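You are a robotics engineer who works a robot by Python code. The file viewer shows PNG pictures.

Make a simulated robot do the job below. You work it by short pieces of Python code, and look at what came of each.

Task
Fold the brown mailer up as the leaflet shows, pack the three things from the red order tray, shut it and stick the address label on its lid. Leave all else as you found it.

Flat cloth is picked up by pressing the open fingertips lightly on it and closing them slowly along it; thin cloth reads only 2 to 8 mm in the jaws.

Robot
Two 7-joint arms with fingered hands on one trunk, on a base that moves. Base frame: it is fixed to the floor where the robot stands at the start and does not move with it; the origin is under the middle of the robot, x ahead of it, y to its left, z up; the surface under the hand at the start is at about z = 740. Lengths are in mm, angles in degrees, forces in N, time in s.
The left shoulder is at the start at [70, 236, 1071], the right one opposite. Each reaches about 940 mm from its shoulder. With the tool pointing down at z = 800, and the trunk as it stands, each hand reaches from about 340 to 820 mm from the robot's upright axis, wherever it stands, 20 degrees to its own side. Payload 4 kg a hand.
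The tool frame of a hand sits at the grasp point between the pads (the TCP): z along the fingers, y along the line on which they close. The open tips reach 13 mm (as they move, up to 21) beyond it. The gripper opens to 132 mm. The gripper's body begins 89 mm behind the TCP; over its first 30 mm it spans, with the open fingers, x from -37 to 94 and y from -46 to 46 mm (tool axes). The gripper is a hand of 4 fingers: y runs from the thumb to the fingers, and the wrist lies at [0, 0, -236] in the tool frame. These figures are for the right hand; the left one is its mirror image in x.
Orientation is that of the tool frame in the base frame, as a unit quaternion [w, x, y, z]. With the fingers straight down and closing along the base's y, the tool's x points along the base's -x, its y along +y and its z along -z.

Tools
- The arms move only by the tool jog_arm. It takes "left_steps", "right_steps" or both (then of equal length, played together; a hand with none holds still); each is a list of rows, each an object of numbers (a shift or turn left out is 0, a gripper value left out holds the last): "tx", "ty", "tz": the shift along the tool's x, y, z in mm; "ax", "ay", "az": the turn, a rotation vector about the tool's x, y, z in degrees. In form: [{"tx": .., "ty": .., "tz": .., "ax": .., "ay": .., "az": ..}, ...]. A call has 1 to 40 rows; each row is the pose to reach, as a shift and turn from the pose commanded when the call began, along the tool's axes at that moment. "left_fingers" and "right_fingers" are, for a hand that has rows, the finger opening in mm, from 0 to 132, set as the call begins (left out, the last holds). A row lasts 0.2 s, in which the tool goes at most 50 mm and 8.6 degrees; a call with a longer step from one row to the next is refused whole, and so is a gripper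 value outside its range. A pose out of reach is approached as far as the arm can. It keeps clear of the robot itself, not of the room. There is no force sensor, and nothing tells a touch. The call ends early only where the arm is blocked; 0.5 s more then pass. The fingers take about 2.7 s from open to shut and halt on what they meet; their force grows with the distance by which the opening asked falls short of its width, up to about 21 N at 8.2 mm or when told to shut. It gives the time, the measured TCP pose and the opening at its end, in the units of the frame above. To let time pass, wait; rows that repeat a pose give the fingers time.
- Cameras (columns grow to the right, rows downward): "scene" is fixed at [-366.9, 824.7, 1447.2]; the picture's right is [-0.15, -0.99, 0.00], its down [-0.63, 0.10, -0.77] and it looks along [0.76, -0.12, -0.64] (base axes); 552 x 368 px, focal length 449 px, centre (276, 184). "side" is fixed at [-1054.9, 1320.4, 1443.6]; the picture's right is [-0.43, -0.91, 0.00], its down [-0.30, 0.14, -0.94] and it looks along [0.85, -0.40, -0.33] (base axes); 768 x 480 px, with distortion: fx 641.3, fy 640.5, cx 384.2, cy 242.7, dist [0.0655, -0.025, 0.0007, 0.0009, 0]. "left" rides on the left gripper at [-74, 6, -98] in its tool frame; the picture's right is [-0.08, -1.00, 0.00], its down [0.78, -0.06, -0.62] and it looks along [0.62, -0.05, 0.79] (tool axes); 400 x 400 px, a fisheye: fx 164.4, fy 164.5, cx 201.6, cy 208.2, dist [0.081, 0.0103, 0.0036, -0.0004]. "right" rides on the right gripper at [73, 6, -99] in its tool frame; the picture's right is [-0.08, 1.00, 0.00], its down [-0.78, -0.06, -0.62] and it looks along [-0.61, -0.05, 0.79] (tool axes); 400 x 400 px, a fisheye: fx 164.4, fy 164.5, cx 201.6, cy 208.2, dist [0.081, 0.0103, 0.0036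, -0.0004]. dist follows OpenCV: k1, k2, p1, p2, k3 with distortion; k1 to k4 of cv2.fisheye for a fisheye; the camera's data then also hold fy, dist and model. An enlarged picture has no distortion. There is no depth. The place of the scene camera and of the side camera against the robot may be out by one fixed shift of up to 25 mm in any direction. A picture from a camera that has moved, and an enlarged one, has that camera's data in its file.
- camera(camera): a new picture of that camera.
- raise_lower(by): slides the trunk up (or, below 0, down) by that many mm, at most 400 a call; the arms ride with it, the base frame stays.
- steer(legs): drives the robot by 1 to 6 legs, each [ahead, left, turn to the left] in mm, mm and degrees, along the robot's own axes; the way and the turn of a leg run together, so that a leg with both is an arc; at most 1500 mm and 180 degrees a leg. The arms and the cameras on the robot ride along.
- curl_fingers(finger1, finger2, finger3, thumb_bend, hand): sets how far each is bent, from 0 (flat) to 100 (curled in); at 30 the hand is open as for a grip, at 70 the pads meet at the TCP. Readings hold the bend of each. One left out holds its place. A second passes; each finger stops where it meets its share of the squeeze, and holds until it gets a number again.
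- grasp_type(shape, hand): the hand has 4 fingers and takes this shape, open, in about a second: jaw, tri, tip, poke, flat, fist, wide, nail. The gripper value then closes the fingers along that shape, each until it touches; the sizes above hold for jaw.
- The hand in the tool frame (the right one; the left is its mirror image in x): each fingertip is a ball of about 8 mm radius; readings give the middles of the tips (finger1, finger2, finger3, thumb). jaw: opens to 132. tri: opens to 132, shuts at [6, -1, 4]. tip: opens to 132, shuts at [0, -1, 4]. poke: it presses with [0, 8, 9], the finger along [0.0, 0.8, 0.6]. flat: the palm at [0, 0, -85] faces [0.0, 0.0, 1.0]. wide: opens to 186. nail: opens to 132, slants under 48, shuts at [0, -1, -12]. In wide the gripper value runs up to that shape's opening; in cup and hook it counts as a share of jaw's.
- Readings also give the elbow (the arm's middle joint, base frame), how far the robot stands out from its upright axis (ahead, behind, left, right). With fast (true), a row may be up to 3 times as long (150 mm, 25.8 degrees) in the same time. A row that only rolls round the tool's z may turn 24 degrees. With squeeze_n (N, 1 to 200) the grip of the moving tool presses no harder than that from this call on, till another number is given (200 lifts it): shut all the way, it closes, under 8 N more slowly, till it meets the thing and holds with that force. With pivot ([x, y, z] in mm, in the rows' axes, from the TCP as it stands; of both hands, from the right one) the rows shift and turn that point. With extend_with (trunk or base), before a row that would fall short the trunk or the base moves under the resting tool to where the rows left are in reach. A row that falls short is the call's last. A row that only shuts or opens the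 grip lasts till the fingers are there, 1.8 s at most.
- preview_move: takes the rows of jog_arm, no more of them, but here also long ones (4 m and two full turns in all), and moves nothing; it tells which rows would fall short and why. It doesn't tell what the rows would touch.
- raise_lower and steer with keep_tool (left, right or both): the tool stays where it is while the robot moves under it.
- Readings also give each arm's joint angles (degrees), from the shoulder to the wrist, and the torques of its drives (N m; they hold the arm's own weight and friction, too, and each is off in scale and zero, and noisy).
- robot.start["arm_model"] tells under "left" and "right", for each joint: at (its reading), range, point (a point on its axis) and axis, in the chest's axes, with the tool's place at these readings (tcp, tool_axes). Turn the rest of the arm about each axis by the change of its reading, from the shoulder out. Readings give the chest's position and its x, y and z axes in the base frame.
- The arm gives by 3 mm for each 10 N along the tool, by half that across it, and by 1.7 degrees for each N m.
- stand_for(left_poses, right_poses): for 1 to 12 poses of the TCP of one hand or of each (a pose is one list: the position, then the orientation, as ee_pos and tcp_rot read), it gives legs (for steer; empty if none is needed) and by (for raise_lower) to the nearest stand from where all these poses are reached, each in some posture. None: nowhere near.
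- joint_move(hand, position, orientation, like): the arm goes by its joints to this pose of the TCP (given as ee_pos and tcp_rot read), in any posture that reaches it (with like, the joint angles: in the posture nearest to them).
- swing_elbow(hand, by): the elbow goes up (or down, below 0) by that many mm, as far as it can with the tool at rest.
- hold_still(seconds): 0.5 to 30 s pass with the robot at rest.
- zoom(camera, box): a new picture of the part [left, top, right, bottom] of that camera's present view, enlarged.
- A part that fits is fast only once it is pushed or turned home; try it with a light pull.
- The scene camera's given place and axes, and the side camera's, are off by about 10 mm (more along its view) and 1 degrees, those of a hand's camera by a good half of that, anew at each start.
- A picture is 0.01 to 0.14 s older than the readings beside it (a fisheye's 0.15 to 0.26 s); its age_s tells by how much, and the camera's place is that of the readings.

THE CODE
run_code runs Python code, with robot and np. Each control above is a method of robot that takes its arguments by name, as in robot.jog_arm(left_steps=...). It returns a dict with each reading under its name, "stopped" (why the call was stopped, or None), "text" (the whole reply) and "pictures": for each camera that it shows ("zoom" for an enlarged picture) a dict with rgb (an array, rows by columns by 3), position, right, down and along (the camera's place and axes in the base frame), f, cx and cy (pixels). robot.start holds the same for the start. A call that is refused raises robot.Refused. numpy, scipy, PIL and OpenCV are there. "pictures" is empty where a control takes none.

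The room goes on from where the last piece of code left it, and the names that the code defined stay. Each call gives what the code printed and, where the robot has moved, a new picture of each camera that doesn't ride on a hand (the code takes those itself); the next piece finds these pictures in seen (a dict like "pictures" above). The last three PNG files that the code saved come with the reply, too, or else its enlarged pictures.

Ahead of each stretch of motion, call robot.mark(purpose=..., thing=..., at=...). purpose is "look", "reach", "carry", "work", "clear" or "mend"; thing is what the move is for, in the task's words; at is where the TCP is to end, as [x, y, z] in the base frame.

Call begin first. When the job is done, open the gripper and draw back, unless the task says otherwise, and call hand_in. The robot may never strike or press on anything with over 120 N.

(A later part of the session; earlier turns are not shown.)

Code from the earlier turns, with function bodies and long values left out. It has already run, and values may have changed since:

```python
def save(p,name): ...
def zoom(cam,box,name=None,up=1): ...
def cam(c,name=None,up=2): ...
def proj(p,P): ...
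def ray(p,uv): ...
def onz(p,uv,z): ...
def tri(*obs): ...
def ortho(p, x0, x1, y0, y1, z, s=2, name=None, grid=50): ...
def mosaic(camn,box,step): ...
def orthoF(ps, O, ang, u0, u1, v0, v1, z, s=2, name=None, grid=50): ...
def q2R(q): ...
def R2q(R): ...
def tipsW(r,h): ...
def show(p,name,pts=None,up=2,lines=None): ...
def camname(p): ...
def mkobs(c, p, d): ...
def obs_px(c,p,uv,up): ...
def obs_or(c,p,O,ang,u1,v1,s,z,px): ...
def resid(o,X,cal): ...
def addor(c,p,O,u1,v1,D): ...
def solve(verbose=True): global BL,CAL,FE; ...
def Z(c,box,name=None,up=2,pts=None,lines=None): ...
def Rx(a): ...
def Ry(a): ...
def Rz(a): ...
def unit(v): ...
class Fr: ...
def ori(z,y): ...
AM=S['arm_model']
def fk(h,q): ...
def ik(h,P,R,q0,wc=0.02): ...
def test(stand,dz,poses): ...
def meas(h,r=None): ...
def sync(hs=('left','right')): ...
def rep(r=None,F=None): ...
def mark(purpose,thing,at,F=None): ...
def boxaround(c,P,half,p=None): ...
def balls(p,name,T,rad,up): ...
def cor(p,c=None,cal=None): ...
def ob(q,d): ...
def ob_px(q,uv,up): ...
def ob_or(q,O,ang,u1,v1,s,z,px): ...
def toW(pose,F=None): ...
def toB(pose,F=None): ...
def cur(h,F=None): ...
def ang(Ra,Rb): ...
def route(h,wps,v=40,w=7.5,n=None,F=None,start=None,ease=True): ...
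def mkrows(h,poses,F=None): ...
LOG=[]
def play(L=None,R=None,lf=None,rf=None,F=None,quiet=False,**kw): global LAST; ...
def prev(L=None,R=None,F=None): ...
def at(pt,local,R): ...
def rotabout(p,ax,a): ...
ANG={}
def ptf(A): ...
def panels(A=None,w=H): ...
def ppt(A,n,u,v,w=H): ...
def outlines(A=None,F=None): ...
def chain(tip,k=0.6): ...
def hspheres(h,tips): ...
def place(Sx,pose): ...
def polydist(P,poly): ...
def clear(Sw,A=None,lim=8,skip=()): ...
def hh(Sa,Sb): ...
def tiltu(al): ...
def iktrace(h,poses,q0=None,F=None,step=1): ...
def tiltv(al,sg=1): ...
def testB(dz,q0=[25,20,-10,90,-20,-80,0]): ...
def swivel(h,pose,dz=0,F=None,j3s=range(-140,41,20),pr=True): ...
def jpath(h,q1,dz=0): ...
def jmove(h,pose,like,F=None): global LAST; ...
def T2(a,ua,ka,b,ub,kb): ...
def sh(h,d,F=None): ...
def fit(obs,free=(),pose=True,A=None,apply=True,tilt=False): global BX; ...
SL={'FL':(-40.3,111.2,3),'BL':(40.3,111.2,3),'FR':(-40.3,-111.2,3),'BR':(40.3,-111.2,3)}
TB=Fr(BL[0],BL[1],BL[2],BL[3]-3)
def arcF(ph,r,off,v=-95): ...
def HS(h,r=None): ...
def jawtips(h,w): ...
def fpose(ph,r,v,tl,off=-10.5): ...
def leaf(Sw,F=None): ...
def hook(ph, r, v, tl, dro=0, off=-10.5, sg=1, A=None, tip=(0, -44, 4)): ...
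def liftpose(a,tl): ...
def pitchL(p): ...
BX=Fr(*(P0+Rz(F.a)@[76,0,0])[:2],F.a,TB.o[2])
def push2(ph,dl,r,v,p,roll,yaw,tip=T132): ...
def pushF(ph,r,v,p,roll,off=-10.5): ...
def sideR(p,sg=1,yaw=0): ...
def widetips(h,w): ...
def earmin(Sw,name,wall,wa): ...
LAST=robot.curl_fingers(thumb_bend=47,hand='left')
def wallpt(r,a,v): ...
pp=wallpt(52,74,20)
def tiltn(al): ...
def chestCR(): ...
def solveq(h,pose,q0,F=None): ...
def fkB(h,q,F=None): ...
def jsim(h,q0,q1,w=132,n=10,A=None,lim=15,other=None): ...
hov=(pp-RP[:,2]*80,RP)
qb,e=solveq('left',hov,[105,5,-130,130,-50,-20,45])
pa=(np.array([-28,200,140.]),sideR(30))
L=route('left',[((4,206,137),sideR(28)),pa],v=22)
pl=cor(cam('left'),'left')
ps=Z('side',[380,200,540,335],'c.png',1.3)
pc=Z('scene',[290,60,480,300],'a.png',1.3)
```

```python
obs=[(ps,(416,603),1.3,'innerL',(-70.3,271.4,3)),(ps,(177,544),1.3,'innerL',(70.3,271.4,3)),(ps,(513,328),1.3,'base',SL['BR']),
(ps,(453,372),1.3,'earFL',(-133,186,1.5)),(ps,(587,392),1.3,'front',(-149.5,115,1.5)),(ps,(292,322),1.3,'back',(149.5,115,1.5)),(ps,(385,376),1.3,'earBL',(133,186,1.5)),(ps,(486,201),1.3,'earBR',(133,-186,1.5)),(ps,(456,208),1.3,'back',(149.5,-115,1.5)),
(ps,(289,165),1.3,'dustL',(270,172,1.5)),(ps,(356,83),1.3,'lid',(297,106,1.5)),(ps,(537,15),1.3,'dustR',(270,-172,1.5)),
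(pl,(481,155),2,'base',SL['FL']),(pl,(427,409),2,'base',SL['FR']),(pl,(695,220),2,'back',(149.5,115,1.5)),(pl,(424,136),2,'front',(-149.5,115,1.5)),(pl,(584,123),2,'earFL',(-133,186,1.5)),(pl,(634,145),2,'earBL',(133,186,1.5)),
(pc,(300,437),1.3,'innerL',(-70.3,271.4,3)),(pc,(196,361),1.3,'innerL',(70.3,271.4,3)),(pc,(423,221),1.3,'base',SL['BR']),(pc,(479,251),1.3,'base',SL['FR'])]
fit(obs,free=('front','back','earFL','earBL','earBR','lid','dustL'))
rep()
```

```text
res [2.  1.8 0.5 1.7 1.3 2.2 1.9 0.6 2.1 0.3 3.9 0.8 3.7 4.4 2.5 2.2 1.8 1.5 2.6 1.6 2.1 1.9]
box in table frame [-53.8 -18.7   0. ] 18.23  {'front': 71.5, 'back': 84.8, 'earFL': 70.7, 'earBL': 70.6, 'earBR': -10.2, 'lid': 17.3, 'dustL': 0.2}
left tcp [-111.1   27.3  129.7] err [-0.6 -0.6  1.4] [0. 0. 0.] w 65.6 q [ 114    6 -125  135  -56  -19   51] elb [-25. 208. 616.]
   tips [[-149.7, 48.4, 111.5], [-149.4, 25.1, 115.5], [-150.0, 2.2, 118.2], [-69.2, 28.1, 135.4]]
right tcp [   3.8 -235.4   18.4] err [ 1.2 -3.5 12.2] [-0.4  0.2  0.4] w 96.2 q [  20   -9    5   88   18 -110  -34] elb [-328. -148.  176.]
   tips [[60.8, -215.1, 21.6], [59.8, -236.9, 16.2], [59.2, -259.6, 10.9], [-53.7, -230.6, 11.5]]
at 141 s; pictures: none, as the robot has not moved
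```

```python
RP=Rx(-5)@tiltn(14)
def pinchL(a,r=50,v=32): return at(wallpt(r,a,v),(0,-.7,4.5),RP)
pp=pinchL(71.5)
L=route('left',[((pp[0]-RP[:,2]*40),RP),pp],v=22)
r=prev(L=L)
if 'every row' in r['text']:
    mark('reach','front wall of the mailer',pp[0])
    play(L=L,lf=26,quiet=True)
    play(L=[pp],lf=0)
    pl=cor(cam('left'),'left');show(pl,'b.png',None,2)
```

```text
every row is in reach
left fingertips at the last pose, as now bent (base frame): [[220.0, 398.0, 777.0], [233.0, 379.0, 780.0], [246.0, 360.0, 782.0], [298.0, 426.0, 801.0]]
left tcp [-94.3  32.1  52.9] err [-0.6 -0.3 -0.1] [-0.3  0.1 -0.2] w 0.6 q [ 102    5 -130  125  -56  -25   42] elb [ -3. 199. 540.]
   tips [[-98.2, 54.3, 44.8], [-98.7, 31.5, 46.8], [-99.4, 9.1, 48.9], [-83.8, 31.4, 53.3]]
right tcp [   3.9 -235.4   18.4] err [ 1.3 -3.5 12.2] [-0.5  0.3  0.3] w 95.7 q [  20   -9    5   88   18 -110  -34] elb [-327. -144.  172.]
   tips [[61.0, -215.2, 21.4], [59.9, -237.0, 16.1], [59.3, -259.7, 10.8], [-53.6, -230.4, 11.6]]
at 145 s; pictures: scene, side, b.png
```

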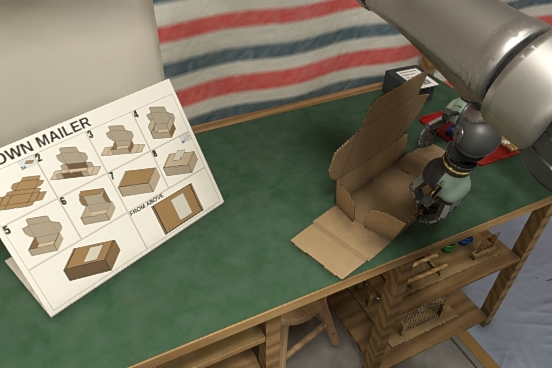

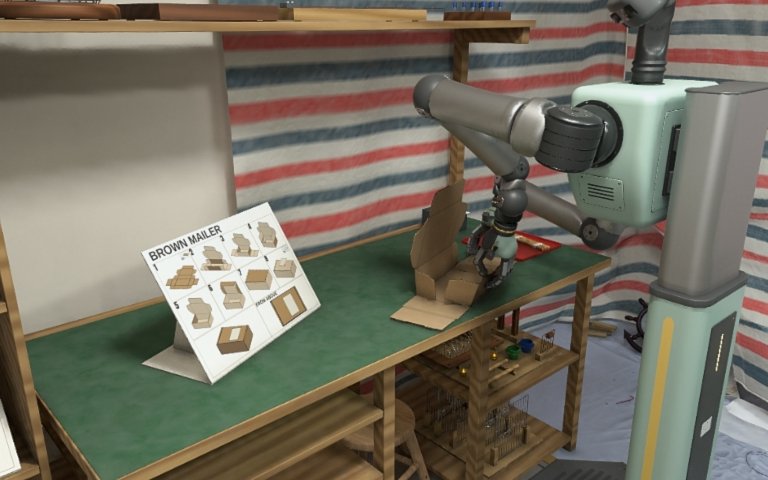

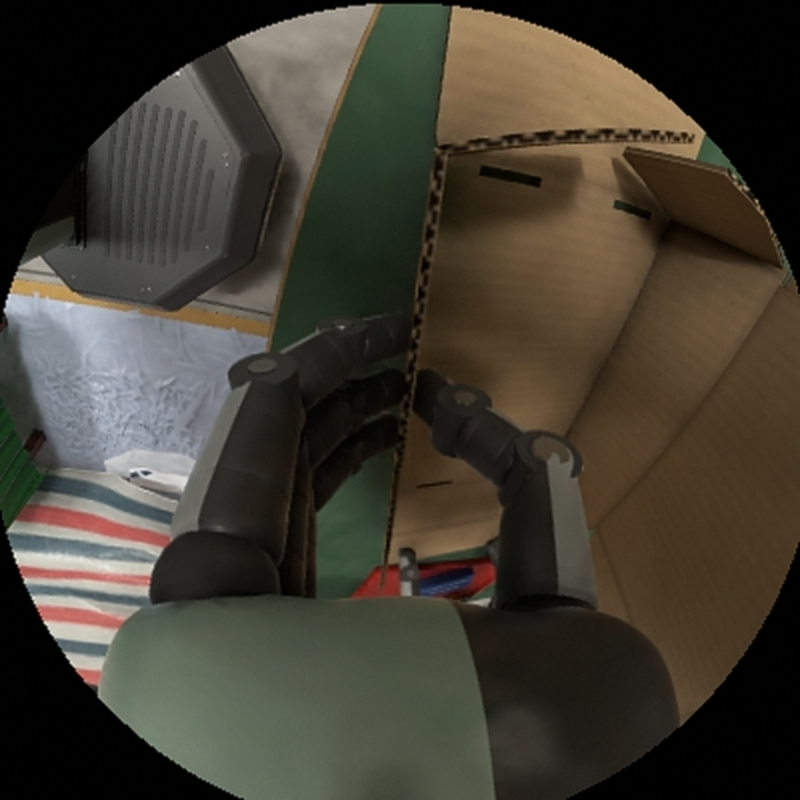

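```python
def tbframe(u,v,a):
    o=TB.w((u,v,0));return Fr(o[0],o[1],TB.a+a,TB.o[2])
b0=TB.b(BX.o);a0=BX.a-TB.a
def mixF(t,b1=(-70,15),a1=0): return tbframe(b0[0]+(b1[0]-b0[0])*t,b0[1]+(b1[1]-b0[1])*t,a0+(a1-a0)*t)
BN=mixF(1)
RP2=Rx(-5)@tiltn(2)
def pinchL2(a,r=50,v=32,dz=0):
    p=at(wallpt(r,a,v)+[0,0,dz],(0,-.7,4.5),Rx(-5)@tiltn(14-(a-71.5)*.8));return p
N=13
Lb=[pinchL2(a) for a in (75,81,86)]+[pinchL2(87,dz=.5)]*(N-5)+[pinchL2(87,dz=-2),pinchL2(87,dz=-4.5)]
ts=np.r_[0,0,0,0,(1-np.cos(np.linspace(0,np.pi,N-5)[1:]))/2,1,1]
RE=sideR(22,-1,-6)
Rb=[cur('right')]+route('right',[((0,-240,40),Rx(22)@tiltu(3.5)),((-30,-232,52),sideR(42,-1,-4)),((-59,-212,43),RE)],n=N-1)
L=[toB(toW(p,mixF(t)),BN) for p,t in zip(Lb,ts)];R=[toB(toW(p,mixF(t)),BN) for p,t in zip(Rb,ts)]
print(len(L),len(R),len(ts))
A=dict(ANG,front=87)
for i in range(len(R)):
    Sr=place(hspheres('right',jawtips('right',max(50,96-8*i))),Rb[i])
    Sl=place(HS('left'),Lb[i])
    print(i,Rb[i][0].round(0),clear(Sr,A,lim=10),hh(Sl,Sr))
r=prev(L=L,R=R,F=BN)
```

```text
13 13 13
0 [   3. -232.    6.] {'spineR': ('tip1', 6.8), 'innerR': ('thtip', -8.0), 'table': ('thtip', -10.0)} ('body', 'cam', 193.6)
1 [   2. -235.   19.] {'innerR': ('tip3', -0.6), 'table': ('tip3', 2.4)} ('body', 'cam', 193.3)
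2 [   0. -240.   40.] {} ('body', 'cam', 199.3)
3 [  -3. -240.   44.] {} ('body', 'cam', 208.2)
4 [  -9. -239.   48.] {} ('body', 'cam', 217.3)
5 [ -15. -237.   50.] {} ('body', 'cam', 225.8)
6 [ -22. -235.   51.] {} ('tip3', 'thtip', 224.7)
7 [ -28. -233.   52.] {} ('tip3', 'thtip', 221.2)
8 [ -35. -230.   52.] {} ('tip3', 'thtip', 217.2)
9 [ -42. -225.   50.] {} ('tip3', 'thtip', 212.0)
10 [ -49. -220.   48.] {} ('tip3', 'thtip', 205.9)
11 [ -56. -215.   45.] {} ('f3', 'thtip', 200.2)
12 [ -59. -212.   43.] {'innerR': ('tip3', 8.8)} ('f3', 'thtip', 197.3)
right hand would fall short: row 4, 5, 6, 7, 8, 9, 10, 11, 12, 13 (row 4: joint 6 at its end (1 is at the shoulder); short by 6.0 mm and 5.0 degrees; another posture of the arm reaches the last pose; with extend_with the robot looks for a place from which the rows are in reach)
left fingertips at the last pose, as now bent (base frame): [[238.0, 485.0, 786.0], [243.0, 463.0, 788.0], [250.0, 441.0, 790.0], [258.0, 467.0, 791.0]]
right fingertips at the last pose, as now bent (base frame): [[391.0, 261.0, 804.0], [393.0, 253.0, 783.0], [395.0, 243.0, 762.0], [281.0, 230.0, 784.0]]
at 145 s; pictures: scene, side
```

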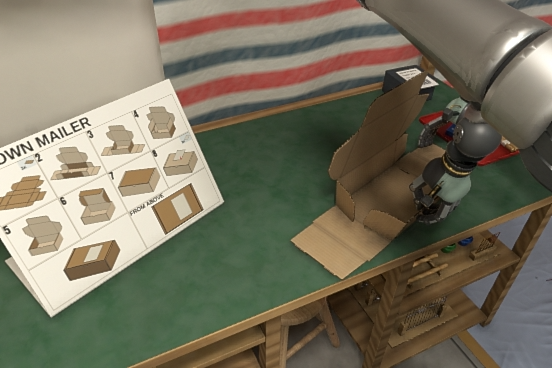

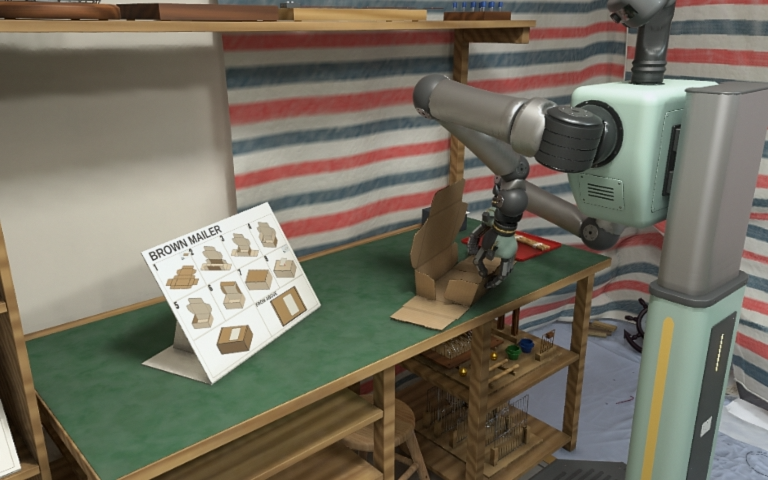

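```python
for nm,p_,F in (('now',cur('right'),BX),('RE',R[-1],BN),('back',(np.array([73,-180,40.]),sideR(22,-1,-20)),BN),('thrust',(np.array([0,-80,40.]),sideR(22,-1,0)),BN)):
    print(nm);_=swivel('right',p_,F=F,j3s=range(-130,21,20))
print(AM['right']['range'])
```

```text
now
right m 17 [  93   29 -130   85  -39   15  134] [-237. -404.  476.]
right m 30 [  82   34 -110   82  -54    7  124] [-258. -418.  427.]
right m 18 [ 70  35 -90  80 -66  -1 116] [-274. -418.  379.]
right m  7 [ 59  34 -70  77 -77 -12 109] [-287. -405.  334.]
right m  4 [  22   -3  -10   83   52 -111  -55] [-328. -189.  174.]
right m  7 [  19  -13   10   88    1 -108  -21] [-332. -135.  172.]
RE
right m 17 [  72   60 -130  105   10   29  138] [-217. -628.  399.]
right m 37 [  59   63 -110  105   -3   29  132] [-248. -637.  374.]
right m 39 [ 44  64 -90 105 -13  28 127] [-273. -640.  350.]
right m 40 [ 30  63 -70 104 -24  27 122] [-297. -636.  324.]
right m 41 [ 16  59 -50 103 -36  25 116] [-322. -624.  292.]
right m 32 [  5  51 -30 102 -52  20 109] [-348. -597.  250.]
right m 12 [ -1  37 -10  98 -72  11 101] [-369. -540.  197.]
back
right m 16 [  73   46 -130   92   22   18  156] [-158. -576.  386.]
right m 24 [  62   51 -110   93    8   20  148] [-191. -592.  355.]
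right m 32 [ 49  53 -90  93  -5  20 140] [-219. -596.  324.]
right m 40 [ 36  51 -70  92 -18  19 132] [-246. -590.  290.]
right m 49 [ 25  46 -50  91 -32  16 123] [-271. -572.  253.]
right m 35 [ 16  37 -30  89 -49  10 113] [-294. -536.  212.]
right m 18 [ 11  24 -10  85 -66  -1 103] [-308. -476.  173.]
right m  1 [ 11  10  10  81 -83 -16  94] [-302. -400.  152.]
thrust
right m 17 [  74   36 -130   92   15   25  150] [-118. -524.  380.]
right m 32 [  63   41 -110   92   -3   26  140] [-151. -546.  343.]
right m 42 [ 51  42 -90  92 -20  24 130] [-182. -550.  305.]
right m 49 [ 39  40 -70  90 -35  21 121] [-211. -541.  265.]
right m 33 [ 28  35 -50  88 -51  15 112] [-239. -515.  225.]
right m 16 [ 20  25 -30  85 -68   5 103] [-264. -470.  187.]
[[-66.0, 170.0], [-23.0, 147.0], [-147.0, 147.0], [2.0, 144.0], [-84.0, 84.0], [-115.0, 115.0], [-172.0, 172.0]]
at 145 s; pictures: none, as the robot has not moved
```

```python
Ru=(np.array([-25,-275,115.]),Rx(8)@tiltu(27))
Rb=[cur('right')]*1+route('right',[((0,-243,40),Rx(14)@tiltu(11)),Ru],n=7)
R=[toB(toW(p,BX),BN) for p in Rb]
r=prev(L=L,R=R,F=BN)
qa,e=solveq('right',Ru,LAST['right_joint angles']);print(qa.round(),e)
BXs=BX;BX=BN
for hv in [(np.array([-59,-225,95.]),sideR(26,-1,-6))]:
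    qb,e=solveq('right',hv,[55,60,-100,105,-10,28,128]);print(qb.round(),e)
    jsim('right',qa,qb,w=60,A=A,lim=30,other=place(HS('left'),L[-1]))
BX=BXs
```

```text
every row is in reach
left fingertips at the last pose, as now bent (base frame): [[238.0, 485.0, 786.0], [243.0, 463.0, 788.0], [250.0, 441.0, 790.0], [258.0, 467.0, 791.0]]
right fingertips at the last pose, as now bent (base frame): [[528.0, 236.0, 880.0], [541.0, 217.0, 877.0], [554.0, 198.0, 875.0], [453.0, 164.0, 827.0]]
[   9.  -12.    7.  118.   18. -105.  -41.] 0.00395039047120539
[ 59.  71. -99. 114. -16.  24. 133.] 0.002208314859837573
0.0 [  78. -303.  115.] [ 0.39  0.26 -0.88] {} ('cam', 'body', 255.2)
0.1 [ 155. -301.  188.] [ 0.64  0.1  -0.76] {} ('cam', 'wrist', 262.0)
0.2 [ 206. -271.  265.] [ 0.83  0.06 -0.55] {} ('cam', 'wrist', 252.9)
0.3 [ 229. -220.  325.] [ 0.94  0.13 -0.32] {} ('cam', 'wrist', 231.8)
0.4 [ 225. -159.  355.] [ 0.95  0.28 -0.15] {} ('cam', 'wrist', 198.0)
0.5 [ 201. -106.  348.] [ 0.88  0.48 -0.07] {} ('cam', 'wrist', 157.8)
0.6 [164. -75. 308.] [ 0.75  0.66 -0.08] {'tuck': ('body', 26.1)} ('cam', 'wrist', 126.1)
0.7 [119. -75. 248.] [ 0.59  0.79 -0.18] {'lid': ('th', -1.2), 'tuck': ('th', 7.5), 'dustR': ('th', -2.9)} ('cam', 'wrist', 123.8)
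0.8 [  67. -106.  184.] [ 0.42  0.86 -0.29] {'lid': ('thtip', 13.6), 'tuck': ('tip1', 19.4), 'dustR': ('thtip', 14.5)} ('thtip', 'body', 130.7)
0.9 [   7. -160.  129.] [ 0.25  0.89 -0.39] {'dustR': ('f2', 5.3)} ('thtip', 'body', 158.3)
1.0 [ -59. -225.   95.] [ 0.09  0.89 -0.44] {} ('thtip', 'f3', 211.2)
at 145 s; pictures: scene, side
```

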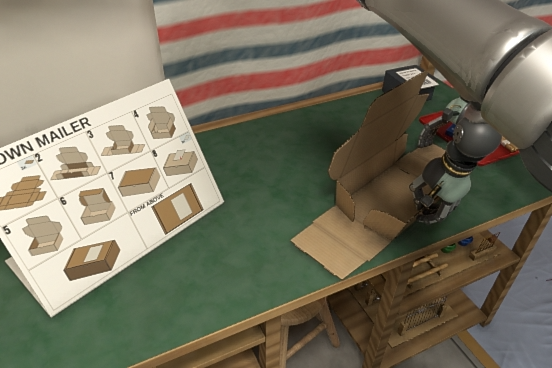

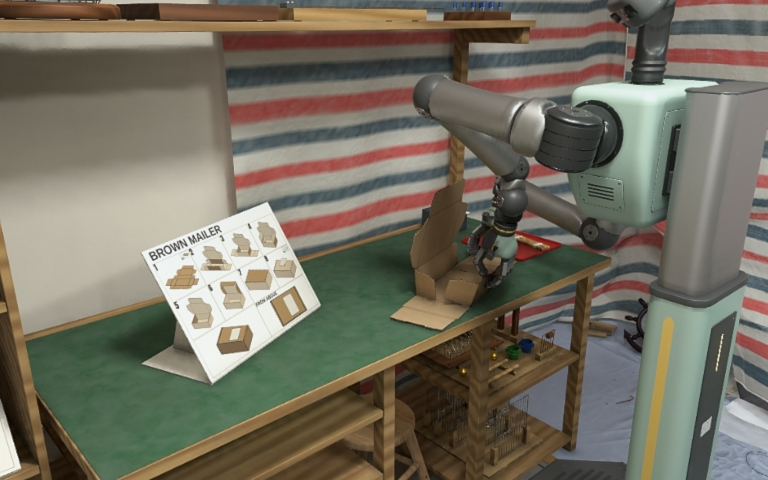

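```python
c0=cur('right',BN);print(c0[0].round(0))
for mid1,mid2 in [((np.array([95,-265,85.]),Rz(18)@tiltu(42)),(np.array([40,-260,90.]),Rz(48)@tiltu(58)@Rz(25))),
                  ((np.array([95,-265,85.]),Rz(10)@tiltu(50)),(np.array([40,-260,90.]),Rz(45)@tiltu(66)@Rz(35)))]:
    print(ang(c0[1],mid1[1]),ang(mid1[1],mid2[1]),ang(mid2[1],RE), ang(Rz(45)@tiltu(66)@Rz(-35),RE))
    R=[c0]+route('right',[(c0[0]+[0,-5,34],Rz(18)@Rx(13)@tiltu(12)),mid1,mid2,((-59,-212,43),RE)],F=BN,w=8.2)
    print(len(R));r=prev(L=L,R=R,F=BN)
```

```text
[  91. -253.    6.]
41.327384391785024 28.205579995152927 58.04273860282964 113.14397970898683
19
right hand would fall short: row 6, 7, 8, 9, 10, 11, 12, 13, 14, 15, 16, 17, 18, 19 (row 6: the arm would meet the robot's body; short by 5.0 mm and 4.0 degrees; another posture of the arm reaches the last pose; with extend_with the robot looks for a place from which the rows are in reach)
left fingertips at the last pose, as now bent (base frame): [[238.0, 485.0, 786.0], [243.0, 463.0, 788.0], [250.0, 441.0, 790.0], [258.0, 467.0, 791.0]]
right fingertips at the last pose, as now bent (base frame): [[391.0, 261.0, 804.0], [393.0, 253.0, 783.0], [395.0, 243.0, 762.0], [281.0, 230.0, 784.0]]
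50.050768725854525 36.88504151106504 52.66598402932839 113.14397970898683
20
right hand would fall short: row 6, 7, 8, 9, 10, 11, 12, 13, 14, 15, 16, 17, 18, 19, 20 (row 6: the arm would meet the robot's body; short by 4.0 mm and 4.0 degrees; another posture of the arm reaches the last pose; with extend_with the robot looks for a place from which the rows are in reach)
left fingertips at the last pose, as now bent (base frame): [[238.0, 485.0, 786.0], [243.0, 463.0, 788.0], [250.0, 441.0, 790.0], [258.0, 467.0, 791.0]]
right fingertips at the last pose, as now bent (base frame): [[391.0, 261.0, 804.0], [393.0, 253.0, 783.0], [395.0, 243.0, 762.0], [281.0, 230.0, 784.0]]
at 145 s; pictures: scene, side
```

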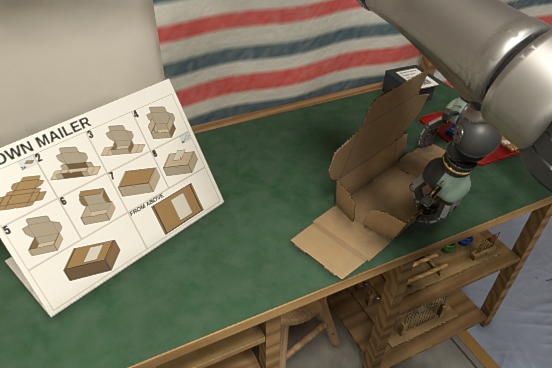

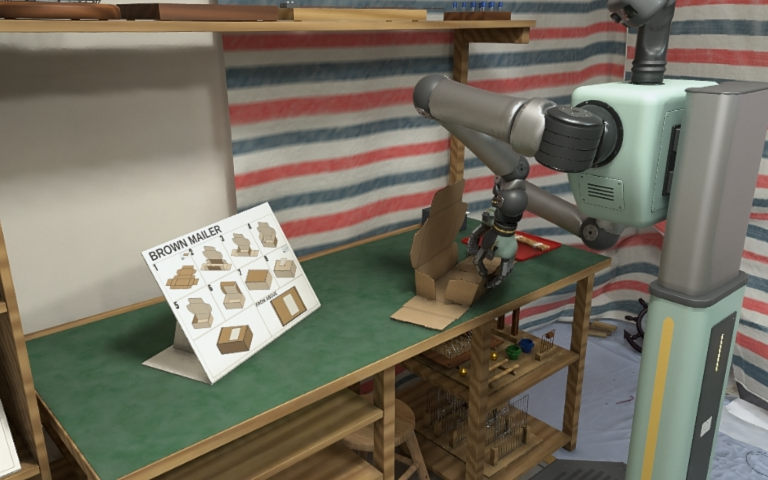

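```python
import io,contextlib
def pv(L=None,R=None,F=None):
    with contextlib.redirect_stdout(io.StringIO()): r=prev(L,R,F)
    return r['text'].split('\n')[0][:230]
for p1 in [(130,-300,80),(170,-300,100),(110,-350,80)]:
  for yw,tl in ((0,48),(-15,48),(25,48)):
    mid1=(np.array(p1,float),Rz(yw)@tiltu(tl)@Rz(yw-18));mid2=(np.array([60,-290,95.]),Rz(45)@tiltu(62)@Rz(30))
    R=[c0]+route('right',[(c0[0]+[4,-8,34],Rz(18)@Rx(11)@tiltu(12)),mid1,mid2,((-59,-212,43),RE)],F=BN,w=8.2)
    print(p1,yw,tl,len(R),pv(L,R,BN))
```

```text
(130, -300, 80) 0 48 21 right hand would fall short: row 9 (row 9: the arm would meet the robot's body; short by 5.0 mm and 6.0 degrees; another posture of the arm reaches the last pose; with extend_with the robot looks for a place from which the rows ar
(130, -300, 80) -15 48 23 right hand would fall short: row 12 (row 12: the arm would meet the robot's body; short by 8.0 mm and 5.0 degrees; another posture of the arm reaches the last pose; with extend_with the robot looks for a place from which the rows 
(130, -300, 80) 25 48 18 right hand would fall short: row 6, 7, 8, 9, 10, 11, 12, 13, 14, 15, 16, 17, 18 (row 6: the arm would meet the robot's body; short by 16.0 mm and 8.0 degrees; another posture of the arm reaches the last pose; with extend_with the 
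(170, -300, 100) 0 48 21 right hand would fall short: row 9 (row 9: the arm would meet the robot's body; short by 6.0 mm and 7.0 degrees; another posture of the arm reaches the last pose; with extend_with the robot looks for a place from which the rows ar
(170, -300, 100) -15 48 23 right hand would fall short: row 12 (row 12: the arm would meet the robot's body; short by 12.0 mm and 5.0 degrees; another posture of the arm reaches the last pose; with extend_with the robot looks for a place from which the rows
(170, -300, 100) 25 48 18 right hand would fall short: row 6, 7, 8, 9, 10, 11, 12, 13, 14, 15, 16, 17, 18 (row 6: the arm would meet the robot's body; short by 19.0 mm and 5.0 degrees; another posture of the arm reaches the last pose; with extend_with the 
(110, -350, 80) 0 48 21 right hand would fall short: row 6, 7, 8, 9, 10, 11, 12, 13, 14, 15, 16, 17, 18, 19, 20, 21 (row 6: the arm would meet the robot's body; short by 15.0 mm and 5.0 degrees; another posture of the arm reaches the last pose; with exte
(110, -350, 80) -15 48 23 right hand would fall short: row 11 (row 11: the arm would meet the robot's body; short by 5.0 mm and 4.0 degrees; another posture of the arm reaches the last pose; with extend_with the robot looks for a place from which the rows 
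(110, -350, 80) 25 48 18 right hand would fall short: row 6, 7, 8, 9, 10, 11, 12, 13, 14, 15, 16, 17, 18 (row 6: the arm would meet the robot's body; short by 18.0 mm and 5.0 degrees; another posture of the arm reaches the last pose; with extend_with the
at 145 s; pictures: scene, side
```

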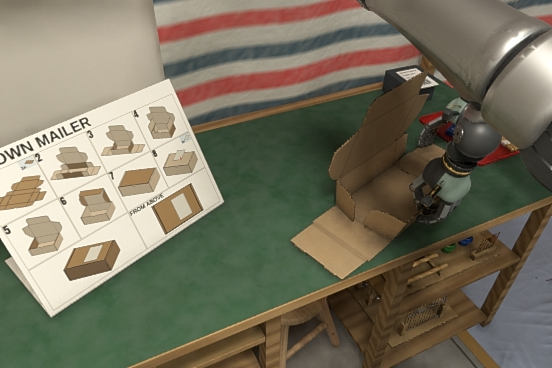

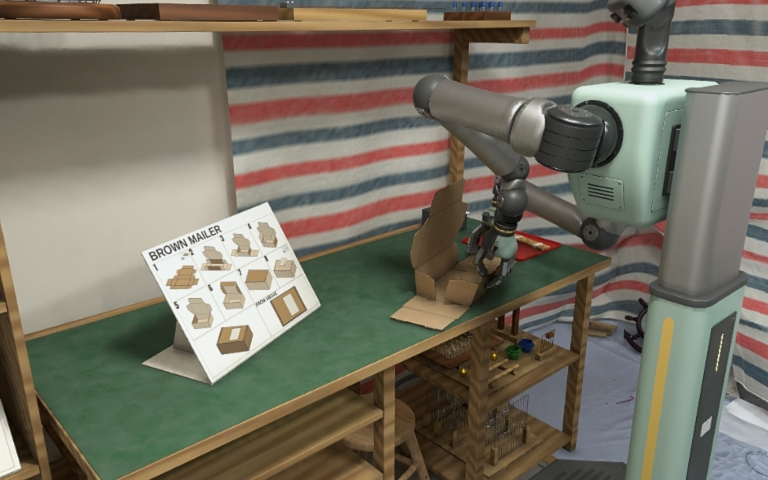

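```python
BXs=BX;BX=BN
for p1,tl in (((110,-310,95),50),((110,-330,95),62)):
    mid1=(np.array(p1,float),tiltu(tl)@Rz(-18))
    R=[c0]+route('right',[(c0[0]+[4,-8,34],Rz(18)@Rx(11)@tiltu(12)),mid1],F=BN,w=8.2)
    print(len(R),pv(L,R,BN))
    qa,e=solveq('right',mid1,[10,-5,5,120,10,-70,-30]);print(qa.round(),e)
    hv=(np.array([-45,-285,85.]),sideR(26,-1,-18))
    qb,e=solveq('right',hv,[35,60,-70,105,-20,28,120]);print(qb.round(),e)
    jsim('right',qa,qb,w=60,A=A,lim=30,other=place(HS('left'),L[-1]))
    _=swivel('right',mid1,j3s=range(-110,21,20))
BX=BXs
```

```text
10 every row is in reach
[ -7.  -4.  -6. 121.  17. -62. -33.] 0.006121023157564376
[ 29.  78. -70. 114. -14.  22. 133.] 0.003497813324472954
0.0 [ 110. -310.   95.] [ 0.77  0.   -0.64] {} ('cam', 'body', 226.9)
0.1 [ 148. -286.  148.] [ 0.88  0.03 -0.48] {'dustR': ('cam', 22.7)} ('cam', 'body', 219.2)
0.2 [ 168. -252.  191.] [ 0.94  0.12 -0.32] {'dustR': ('cam', 13.3)} ('cam', 'body', 207.6)
0.3 [ 172. -215.  218.] [ 0.95  0.25 -0.19] {'dustR': ('cam', 27.0)} ('cam', 'wrist', 193.2)
0.4 [ 161. -180.  228.] [ 0.91  0.4  -0.11] {'dustR': ('body', 22.1)} ('cam', 'wrist', 172.4)
0.5 [ 139. -156.  219.] [ 0.83  0.55 -0.09] {'dustR': ('th', 5.9)} ('cam', 'wrist', 162.8)
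0.6 [ 109. -148.  197.] [ 0.73  0.68 -0.12] {'lid': ('th', 28.5), 'dustR': ('th', -12.1)} ('cam', 'wrist', 170.3)
0.7 [  75. -158.  166.] [ 0.61  0.77 -0.18] {'lid': ('thtip', 29.7), 'dustR': ('thtip', 4.2)} ('th', 'body', 175.8)
0.8 [  38. -186.  133.] [ 0.49  0.83 -0.27] {'dustR': ('tip1', -0.9)} ('thtip', 'body', 186.4)
0.9 [  -2. -230.  104.] [ 0.38  0.85 -0.36] {} ('thtip', 'tip3', 217.8)
1.0 [ -45. -285.   85.] [ 0.28  0.85 -0.44] {} ('thtip', 'f3', 263.3)
right m 23 [  75   55 -110  121  -18  -62   99] [-184. -607.  410.]
right m 23 [ 57  57 -90 121 -16 -63  85] [-218. -615.  362.]
right m 23 [ 39  56 -70 121 -13 -64  72] [-252. -612.  316.]
right m 23 [ 21  51 -50 121  -8 -65  55] [-293. -592.  263.]
right m 23 [  4  37 -30 121   1 -65  26] [-350. -531.  194.]
right m 23 [ -7   4 -10 121  15 -63 -24] [-408. -353.  134.]
11 right hand would fall short: row 7, 8, 9, 10, 11, 12, 13 (row 7: the arm would meet the robot's body; short by 13.0 mm and 8.0 degrees; another posture of the arm reaches the last pose; with extend_with the robot looks for a place
[-14.  -6.   2. 120.  -0. -44. -25.] 0.0060469008561040965
[ 29.  78. -70. 114. -14.  22. 133.] 0.003497813324472954
0.0 [ 110. -330.   95.] [ 0.88  0.   -0.47] {} ('cam', 'body', 244.4)
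0.1 [ 145. -286.  154.] [ 0.95  0.11 -0.3 ] {} ('cam', 'body', 220.7)
0.2 [ 157. -237.  198.] [ 0.95  0.25 -0.17] {'dustR': ('cam', 19.0)} ('cam', 'body', 198.3)
0.3 [ 153. -190.  224.] [ 0.91  0.4  -0.07] {'dustR': ('body', 28.6)} ('cam', 'wrist', 178.4)
0.4 [ 135. -153.  231.] [ 0.84  0.55 -0.03] {'dustR': ('th', 5.1)} ('cam', 'wrist', 157.1)
0.5 [ 109. -131.  220.] [ 0.74  0.68 -0.04] {'lid': ('th', 18.7), 'dustR': ('th', -9.5)} ('cam', 'wrist', 151.2)
0.6 [  80. -126.  196.] [ 0.63  0.77 -0.09] {'lid': ('thtip', -4.1), 'dustR': ('thtip', -9.7)} ('th', 'body', 153.5)
0.7 [  49. -142.  164.] [ 0.52  0.84 -0.17] {'lid': ('tip1', 20.1), 'tuck': ('tip1', 29.0), 'dustR': ('tip1', -1.9)} ('thtip', 'body', 148.8)
0.8 [  19. -176.  132.] [ 0.42  0.87 -0.26] {'dustR': ('tip2', 7.4)} ('thtip', 'body', 171.7)
0.9 [ -12. -225.  104.] [ 0.34  0.87 -0.35] {} ('thtip', 'tip3', 212.0)
1.0 [ -45. -285.   85.] [ 0.28  0.85 -0.44] {} ('thtip', 'f3', 263.3)
right m 25 [  56   57 -110  119   44  -57   44] [-224. -614.  351.]
right m 25 [ 40  57 -90 119  41 -55  36] [-261. -615.  314.]
right m 25 [ 24  55 -70 119  37 -52  28] [-298. -606.  277.]
right m 25 [  8  48 -50 119  32 -50  19] [-342. -581.  235.]
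right m 24 [ -5  35 -30 120  23 -47   6] [-396. -523.  185.]
right m 24 [-13  12 -10 120  10 -44 -12] [-445. -402.  142.]
right m  6 [-13 -17  10 120  -7 -44 -33] [-442. -238.  152.]
at 145 s; pictures: scene, side
```

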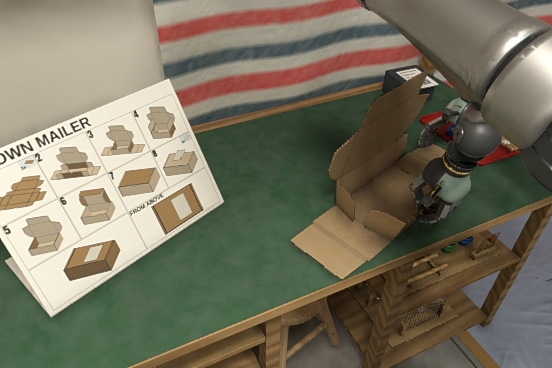

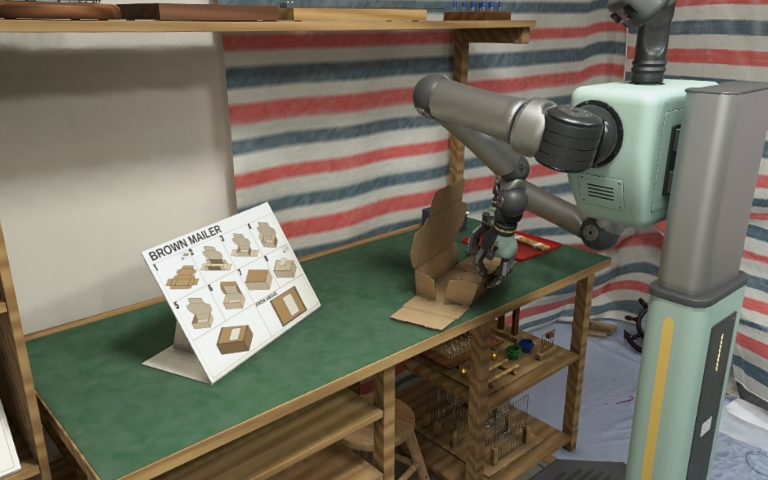

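```python
mid1=(np.array([105.,-310,90]),tiltu(50)@Rz(-18))
R=[c0,c0]+route('right',[(c0[0]+[4,-8,34],Rz(18)@Rx(11)@tiltu(12)),mid1],F=BN,w=8.2)
ts=np.r_[0,0,0,0,0,(1-np.cos(np.linspace(0,np.pi,9)[1:]))/2,1,1]
Lb=[pinchL2(a) for a in (75,81,86)]+[pinchL2(87,dz=.5)]*10+[pinchL2(87,dz=-2),pinchL2(87,dz=-4.5)]
L=[toB(toW(p,mixF(t)),BN) for p,t in zip(Lb,ts)]
t=pv(L,R,BN);print(t)
if 'every row' in t:
    mark('carry','mailer, squared to the table by its front wall',L[-1][0],BN)
    play(L=L,R=R,F=BN,rf=50,squeeze_n=200)
    BX=BN;ANG['front']=87
    LAST=robot.swing_elbow(hand='right',by=220);LOG.append(LAST);rep()
    ps=Z('side',[380,200,540,335],'c.png',1.3)
    pc=Z('scene',[290,60,480,300],'a.png',1.3)
    pl=cor(cam('left'),'left');show(pl,'b.png',None,2)
```

```text
right hand would fall short: row 9 (row 9: the arm would meet the robot's body; short by 3.0 mm and 2.0 degrees; another posture of the arm reaches the last pose; with extend_with the robot looks for a place from which the rows ar
at 145 s; pictures: scene, side
```

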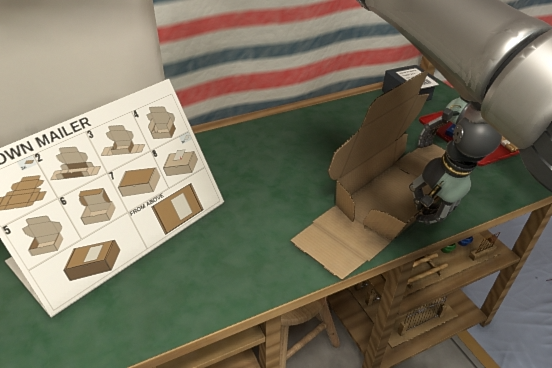

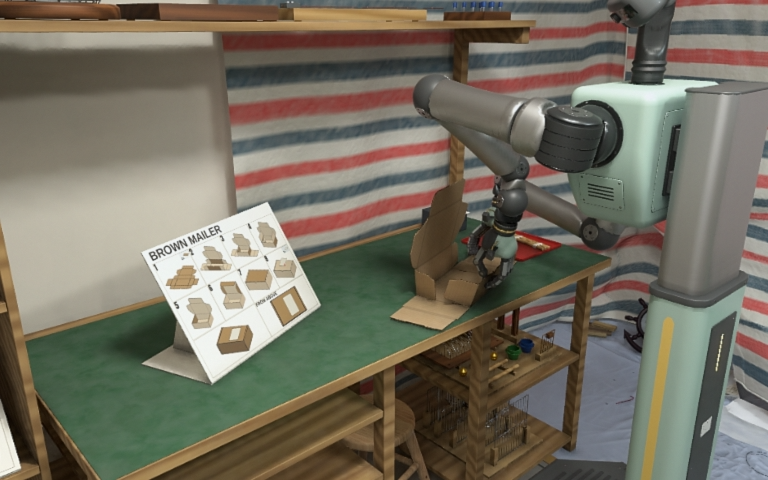

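```python
mid1=(np.array([115.,-315,90]),Rz(-6)@tiltu(44)@Rz(-20))
R=[c0,c0]+route('right',[(c0[0]+[4,-8,34],Rz(18)@Rx(11)@tiltu(12)),mid1],F=BN,w=7.5)
t=pv(L,R,BN);print(t,len(R))
BXs=BX;BX=BN;_=swivel('right',mid1,j3s=range(-110,21,20));BX=BXs
if 'every row' in t:
    mark('carry','mailer, squared to the table by its front wall',L[-1][0],BN)
    play(L=L,R=R,F=BN,rf=50,squeeze_n=200)
    BX=BN;ANG['front']=87
    LAST=robot.swing_elbow(hand='right',by=220);LOG.append(LAST);rep()
    ps=Z('side',[380,200,540,335],'c.png',1.3)
    pc=Z('scene',[290,60,480,300],'a.png',1.3)
    pl=cor(cam('left'),'left');show(pl,'b.png',None,2)
```

```text
every row is in reach 11
right m 28 [  82   47 -110  116  -48  -57  130] [-142. -574.  432.]
right m 28 [ 66  50 -90 116 -51 -61 119] [-173. -588.  378.]
right m 28 [ 49  50 -70 116 -51 -65 107] [-205. -588.  327.]
right m 28 [ 32  47 -50 116 -48 -69  91] [-244. -575.  273.]
right m 26 [ 13  37 -30 118 -27 -74  54] [-307. -532.  205.]
right m 12 [  1 -11 -10 116  51 -65 -65] [-362. -267.  143.]
left tcp [-78.2  31.9  53.7] err [ 1.3 -0.5  2.4] [ 0.3  0.1 -0. ] w 0.5 q [  99   30 -127  124  -54  -12   -2] elb [-81. 300. 517.]
   tips [[-83.4, 54.2, 46.8], [-83.8, 31.5, 48.7], [-84.4, 9.1, 50.7], [-69.0, 31.5, 51.9]]
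right tcp [ 114.3 -314.3   89.6] err [-0.7  0.7 -0.4] [0.  0.3 0.1] w 49.4 q [ -1  10 -16 118  26 -72 -22] elb [-371. -379.  143.]
   tips [[136.7, -284.3, 102.0], [140.9, -305.8, 106.7], [143.8, -327.9, 112.5], [92.3, -323.7, 64.3]]
left tcp [-78.3  32.   53.9] err [ 1.2 -0.4  2.6] [ 0.   0.2 -0. ] w 0.6 q [  98   30 -126  124  -54  -13   -3] elb [-83. 301. 515.]
   tips [[-83.5, 54.2, 47.0], [-83.9, 31.5, 48.9], [-84.5, 9.1, 51.0], [-69.1, 31.5, 52.1]]
right tcp [ 113.8 -314.7   90. ] err [-1.2  0.3  0. ] [-0.2  0.   0.2] w 49.4 q [ 45  53 -68 117 -44 -64 100] elb [-227. -582.  334.]
   tips [[136.1, -284.6, 102.4], [140.2, -306.1, 107.2], [143.1, -328.1, 113.1], [91.9, -324.2, 64.6]]
at 152 s; pictures: scene, side, c.png, a.png, b.png
```

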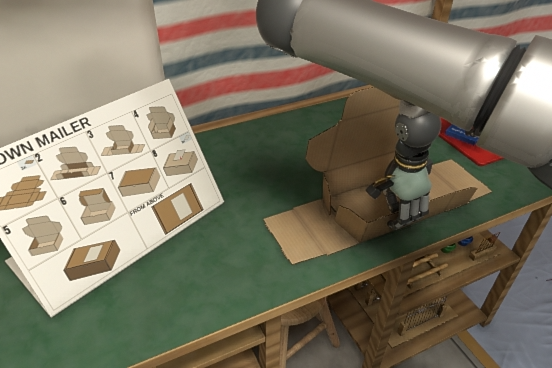

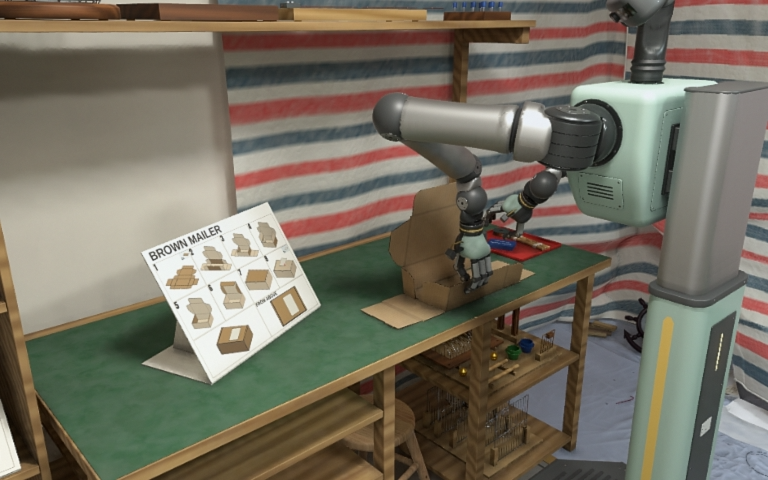

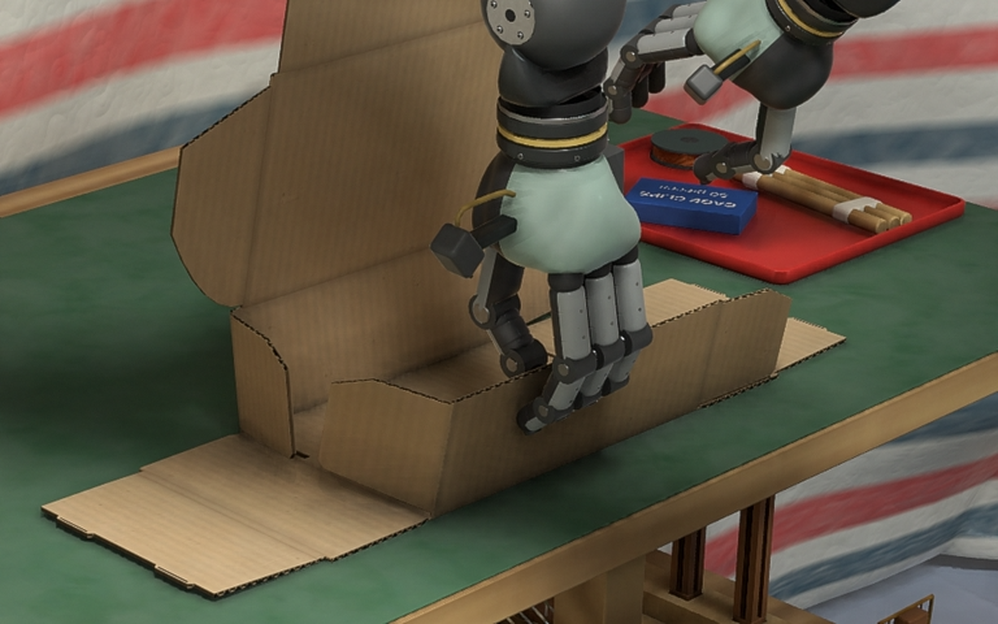

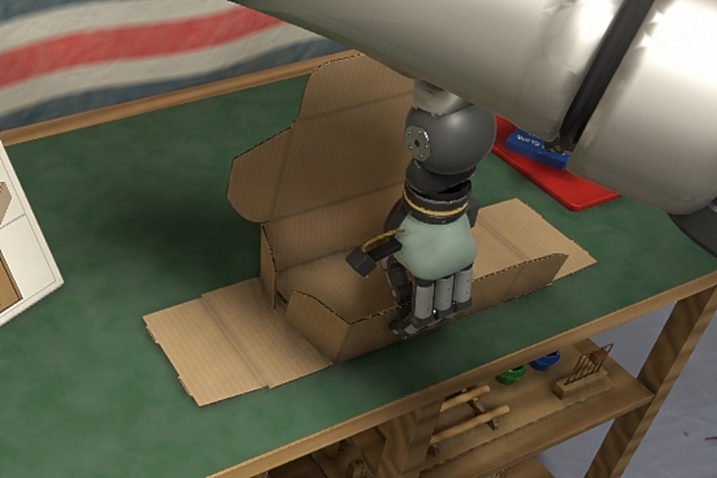

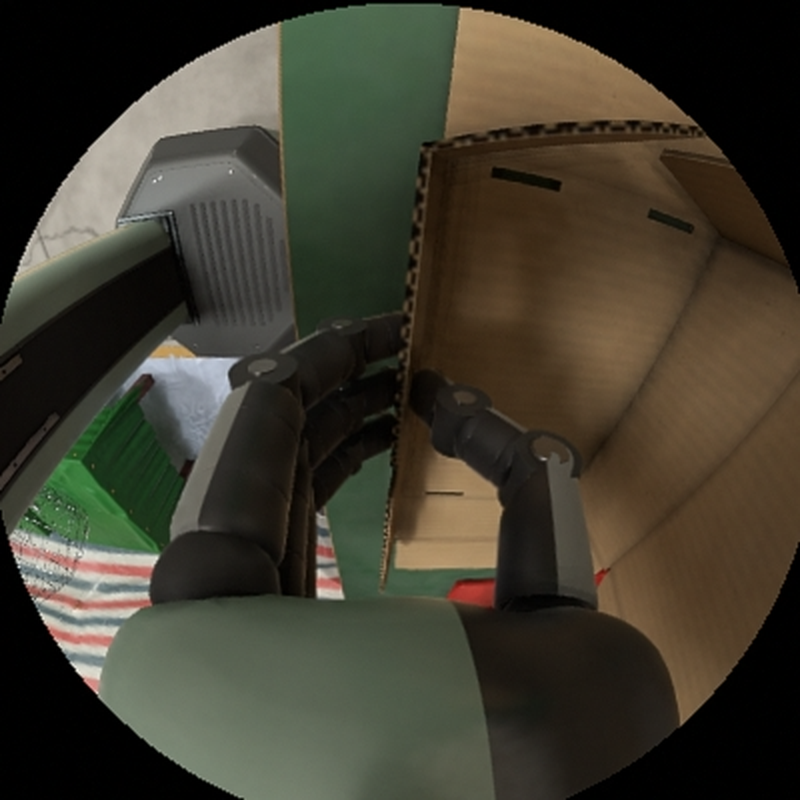

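```python
obs=[(ps,(214,593),1.3,'innerL',(-70.3,271.4,3)),(ps,(42,507),1.3,'innerL',(70.3,271.4,3)),(ps,(845,339),1.3,'innerR',(-70.3,-271.4,3)),(ps,(669,279),1.3,'innerR',(70.3,-271.4,3)),
(ps,(333,382),1.3,'earFL',(-133,186,1.5)),(ps,(452,402),1.3,'front',(-149.5,115,1.5)),(ps,(232,313),1.3,'back',(149.5,115,1.5)),(ps,(287,369),1.3,'earBL',(133,186,1.5)),(ps,(790,297),1.3,'earFR',(-133,-186,1.5)),
(ps,(181,148),1.3,'dustL',(270,172,1.5)),(ps,(273,76),1.3,'lid',(297,106,1.5)),
(pl,(526,179),2,'base',SL['FL']),(pl,(671,221),2,'base',SL['BL']),(pl,(444,493),2,'base',SL['FR']),(pl,(427,148),2,'front',(-149.5,115,1.5)),
(pc,(199,405),1.3,'innerL',(-70.3,271.4,3)),(pc,(143,317),1.3,'innerL',(70.3,271.4,3)),(pc,(597,261),1.3,'innerR',(-70.3,-271.4,3)),(pc,(517,198),1.3,'innerR',(70.3,-271.4,3))]
fit(obs,free=('front','back','earFL','earBL','earFR','lid'))
rep()
ptray_r=cor(cam('right'),'right');show(ptray_r,'b.png',None,2)
```

```text
res [2.4 2.1 0.8 1.7 0.4 1.7 0.7 0.5 0.1 0.7 1.7 3.3 3.5 4.8 1.7 2.9 1.7 1.9 1.1]
box in table frame [-60.3  15.1   0. ] -0.43  {'front': 78.9, 'back': 82.4, 'earFL': 71.9, 'earBL': 71.7, 'earFR': 0.4, 'lid': 16.4}
left tcp [-88.1  31.2  53.9] err [ 1.2 -0.4  2.6] [ 0.   0.2 -0. ] w 0.6 q [  98   30 -126  124  -54  -13   -3] elb [-95. 300. 515.]
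   tips [[-93.6, 53.4, 47.0], [-93.8, 30.7, 48.9], [-94.3, 8.3, 51.0], [-79.0, 30.8, 52.1]]
right tcp [ 106.5 -314.    90. ] err [-1.2  0.3  0. ] [-0.2  0.   0.2] w 49.4 q [ 45  53 -68 117 -44 -64 100] elb [-232. -584.  334.]
   tips [[128.6, -283.7, 102.4], [132.9, -305.2, 107.2], [136.0, -327.2, 113.1], [84.7, -323.6, 64.6]]
at 152 s; pictures: b.png
```

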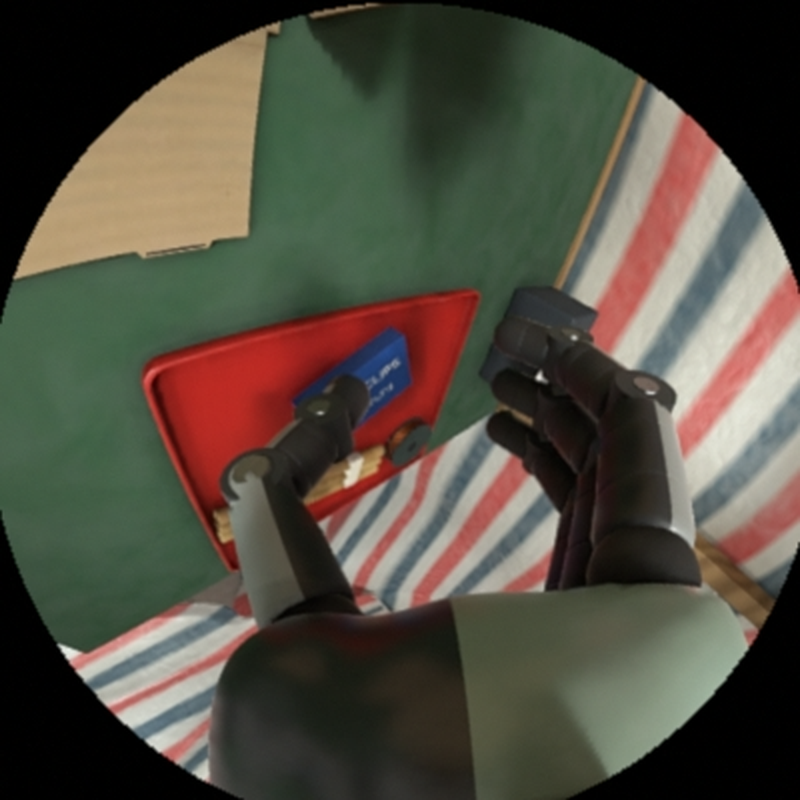

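```python
RE0=sideR(22,-1,0);RE1=sideR(22,-1,-6)
R=route('right',[((92,-265,62),sideR(33,-1,-22)@Rz(12)),((80,-215,43),RE1)],v=30,w=8)
R+=route('right',[((77,-179,41),RE1),((55,-175,41),RE0),((30,-170,41),RE0),((10,-157,41),RE0),((-2,-129,41),RE0),((-1,-101,41),RE0),((8,-79,42),RE0)],v=14,start=R[-1])
Pl,Rl=cur('left')
L=route('left',[(Pl+[0,0,-2],Rl),(Pl+[7,0,-1.5],Rl)],n=5)
A=dict(ANG,front=87)
Sx=hspheres('right',jawtips('right',50))
for i,p_ in enumerate(R):
    Sw=place(Sx,p_);print(i,p_[0].round(0),clear(Sw,A,lim=6,skip=('earBR',) if p_[0][1]>-182 else ()),earmin(Sw,'earBR','back',84))
print(pv(L,R))
```

```text
0 [ 108. -314.   90.] {} None
1 [ 107. -314.   89.] {} None
2 [ 107. -312.   88.] {} None
3 [ 106. -309.   87.] {} None
4 [ 105. -306.   85.] {} None
5 [ 103. -302.   82.] {} None
6 [ 102. -297.   79.] {} None
7 [ 100. -291.   76.] {} None
8 [  98. -285.   73.] {} None
9 [  96. -279.   69.] {} None
10 [  94. -272.   65.] {} None
11 [  92. -264.   62.] {} None
12 [  89. -253.   57.] {} None
13 [  85. -237.   51.] {} None
14 [  82. -222.   46.] {} None
15 [  80. -215.   43.] {} None
16 [  80. -207.   43.] {} None
17 [  79. -193.   42.] {} (29, 'thtip')
18 [  78. -182.   41.] {} (39, 'thtip')
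19 [  73. -178.   41.] {} (43, 'thtip')
20 [  58. -175.   41.] {} (49, 'thtip')
21 [  45. -173.   41.] {} (17, 'tip1')
22 [  32. -171.   41.] {} (33, 'tip1')
23 [  20. -165.   41.] {} (49, 'tip1')
24 [  10. -157.   41.] {} (63, 'tip1')
25 [   3. -146.   41.] {} (79, 'tip1')
26 [  -2. -133.   41.] {} (93, 'tip1')
27 [  -2. -120.   41.] {} (109, 'tip1')
28 [  -1. -107.   41.] {} (121, 'tip1')
29 [  0. -94.  41.] {} (133, 'tip1')
30 [  5. -84.  42.] {} (147, 'f1')
31 [  8. -79.  42.] {} (153, 'f1')
every row is in reach
at 152 s; pictures: scene, side
```

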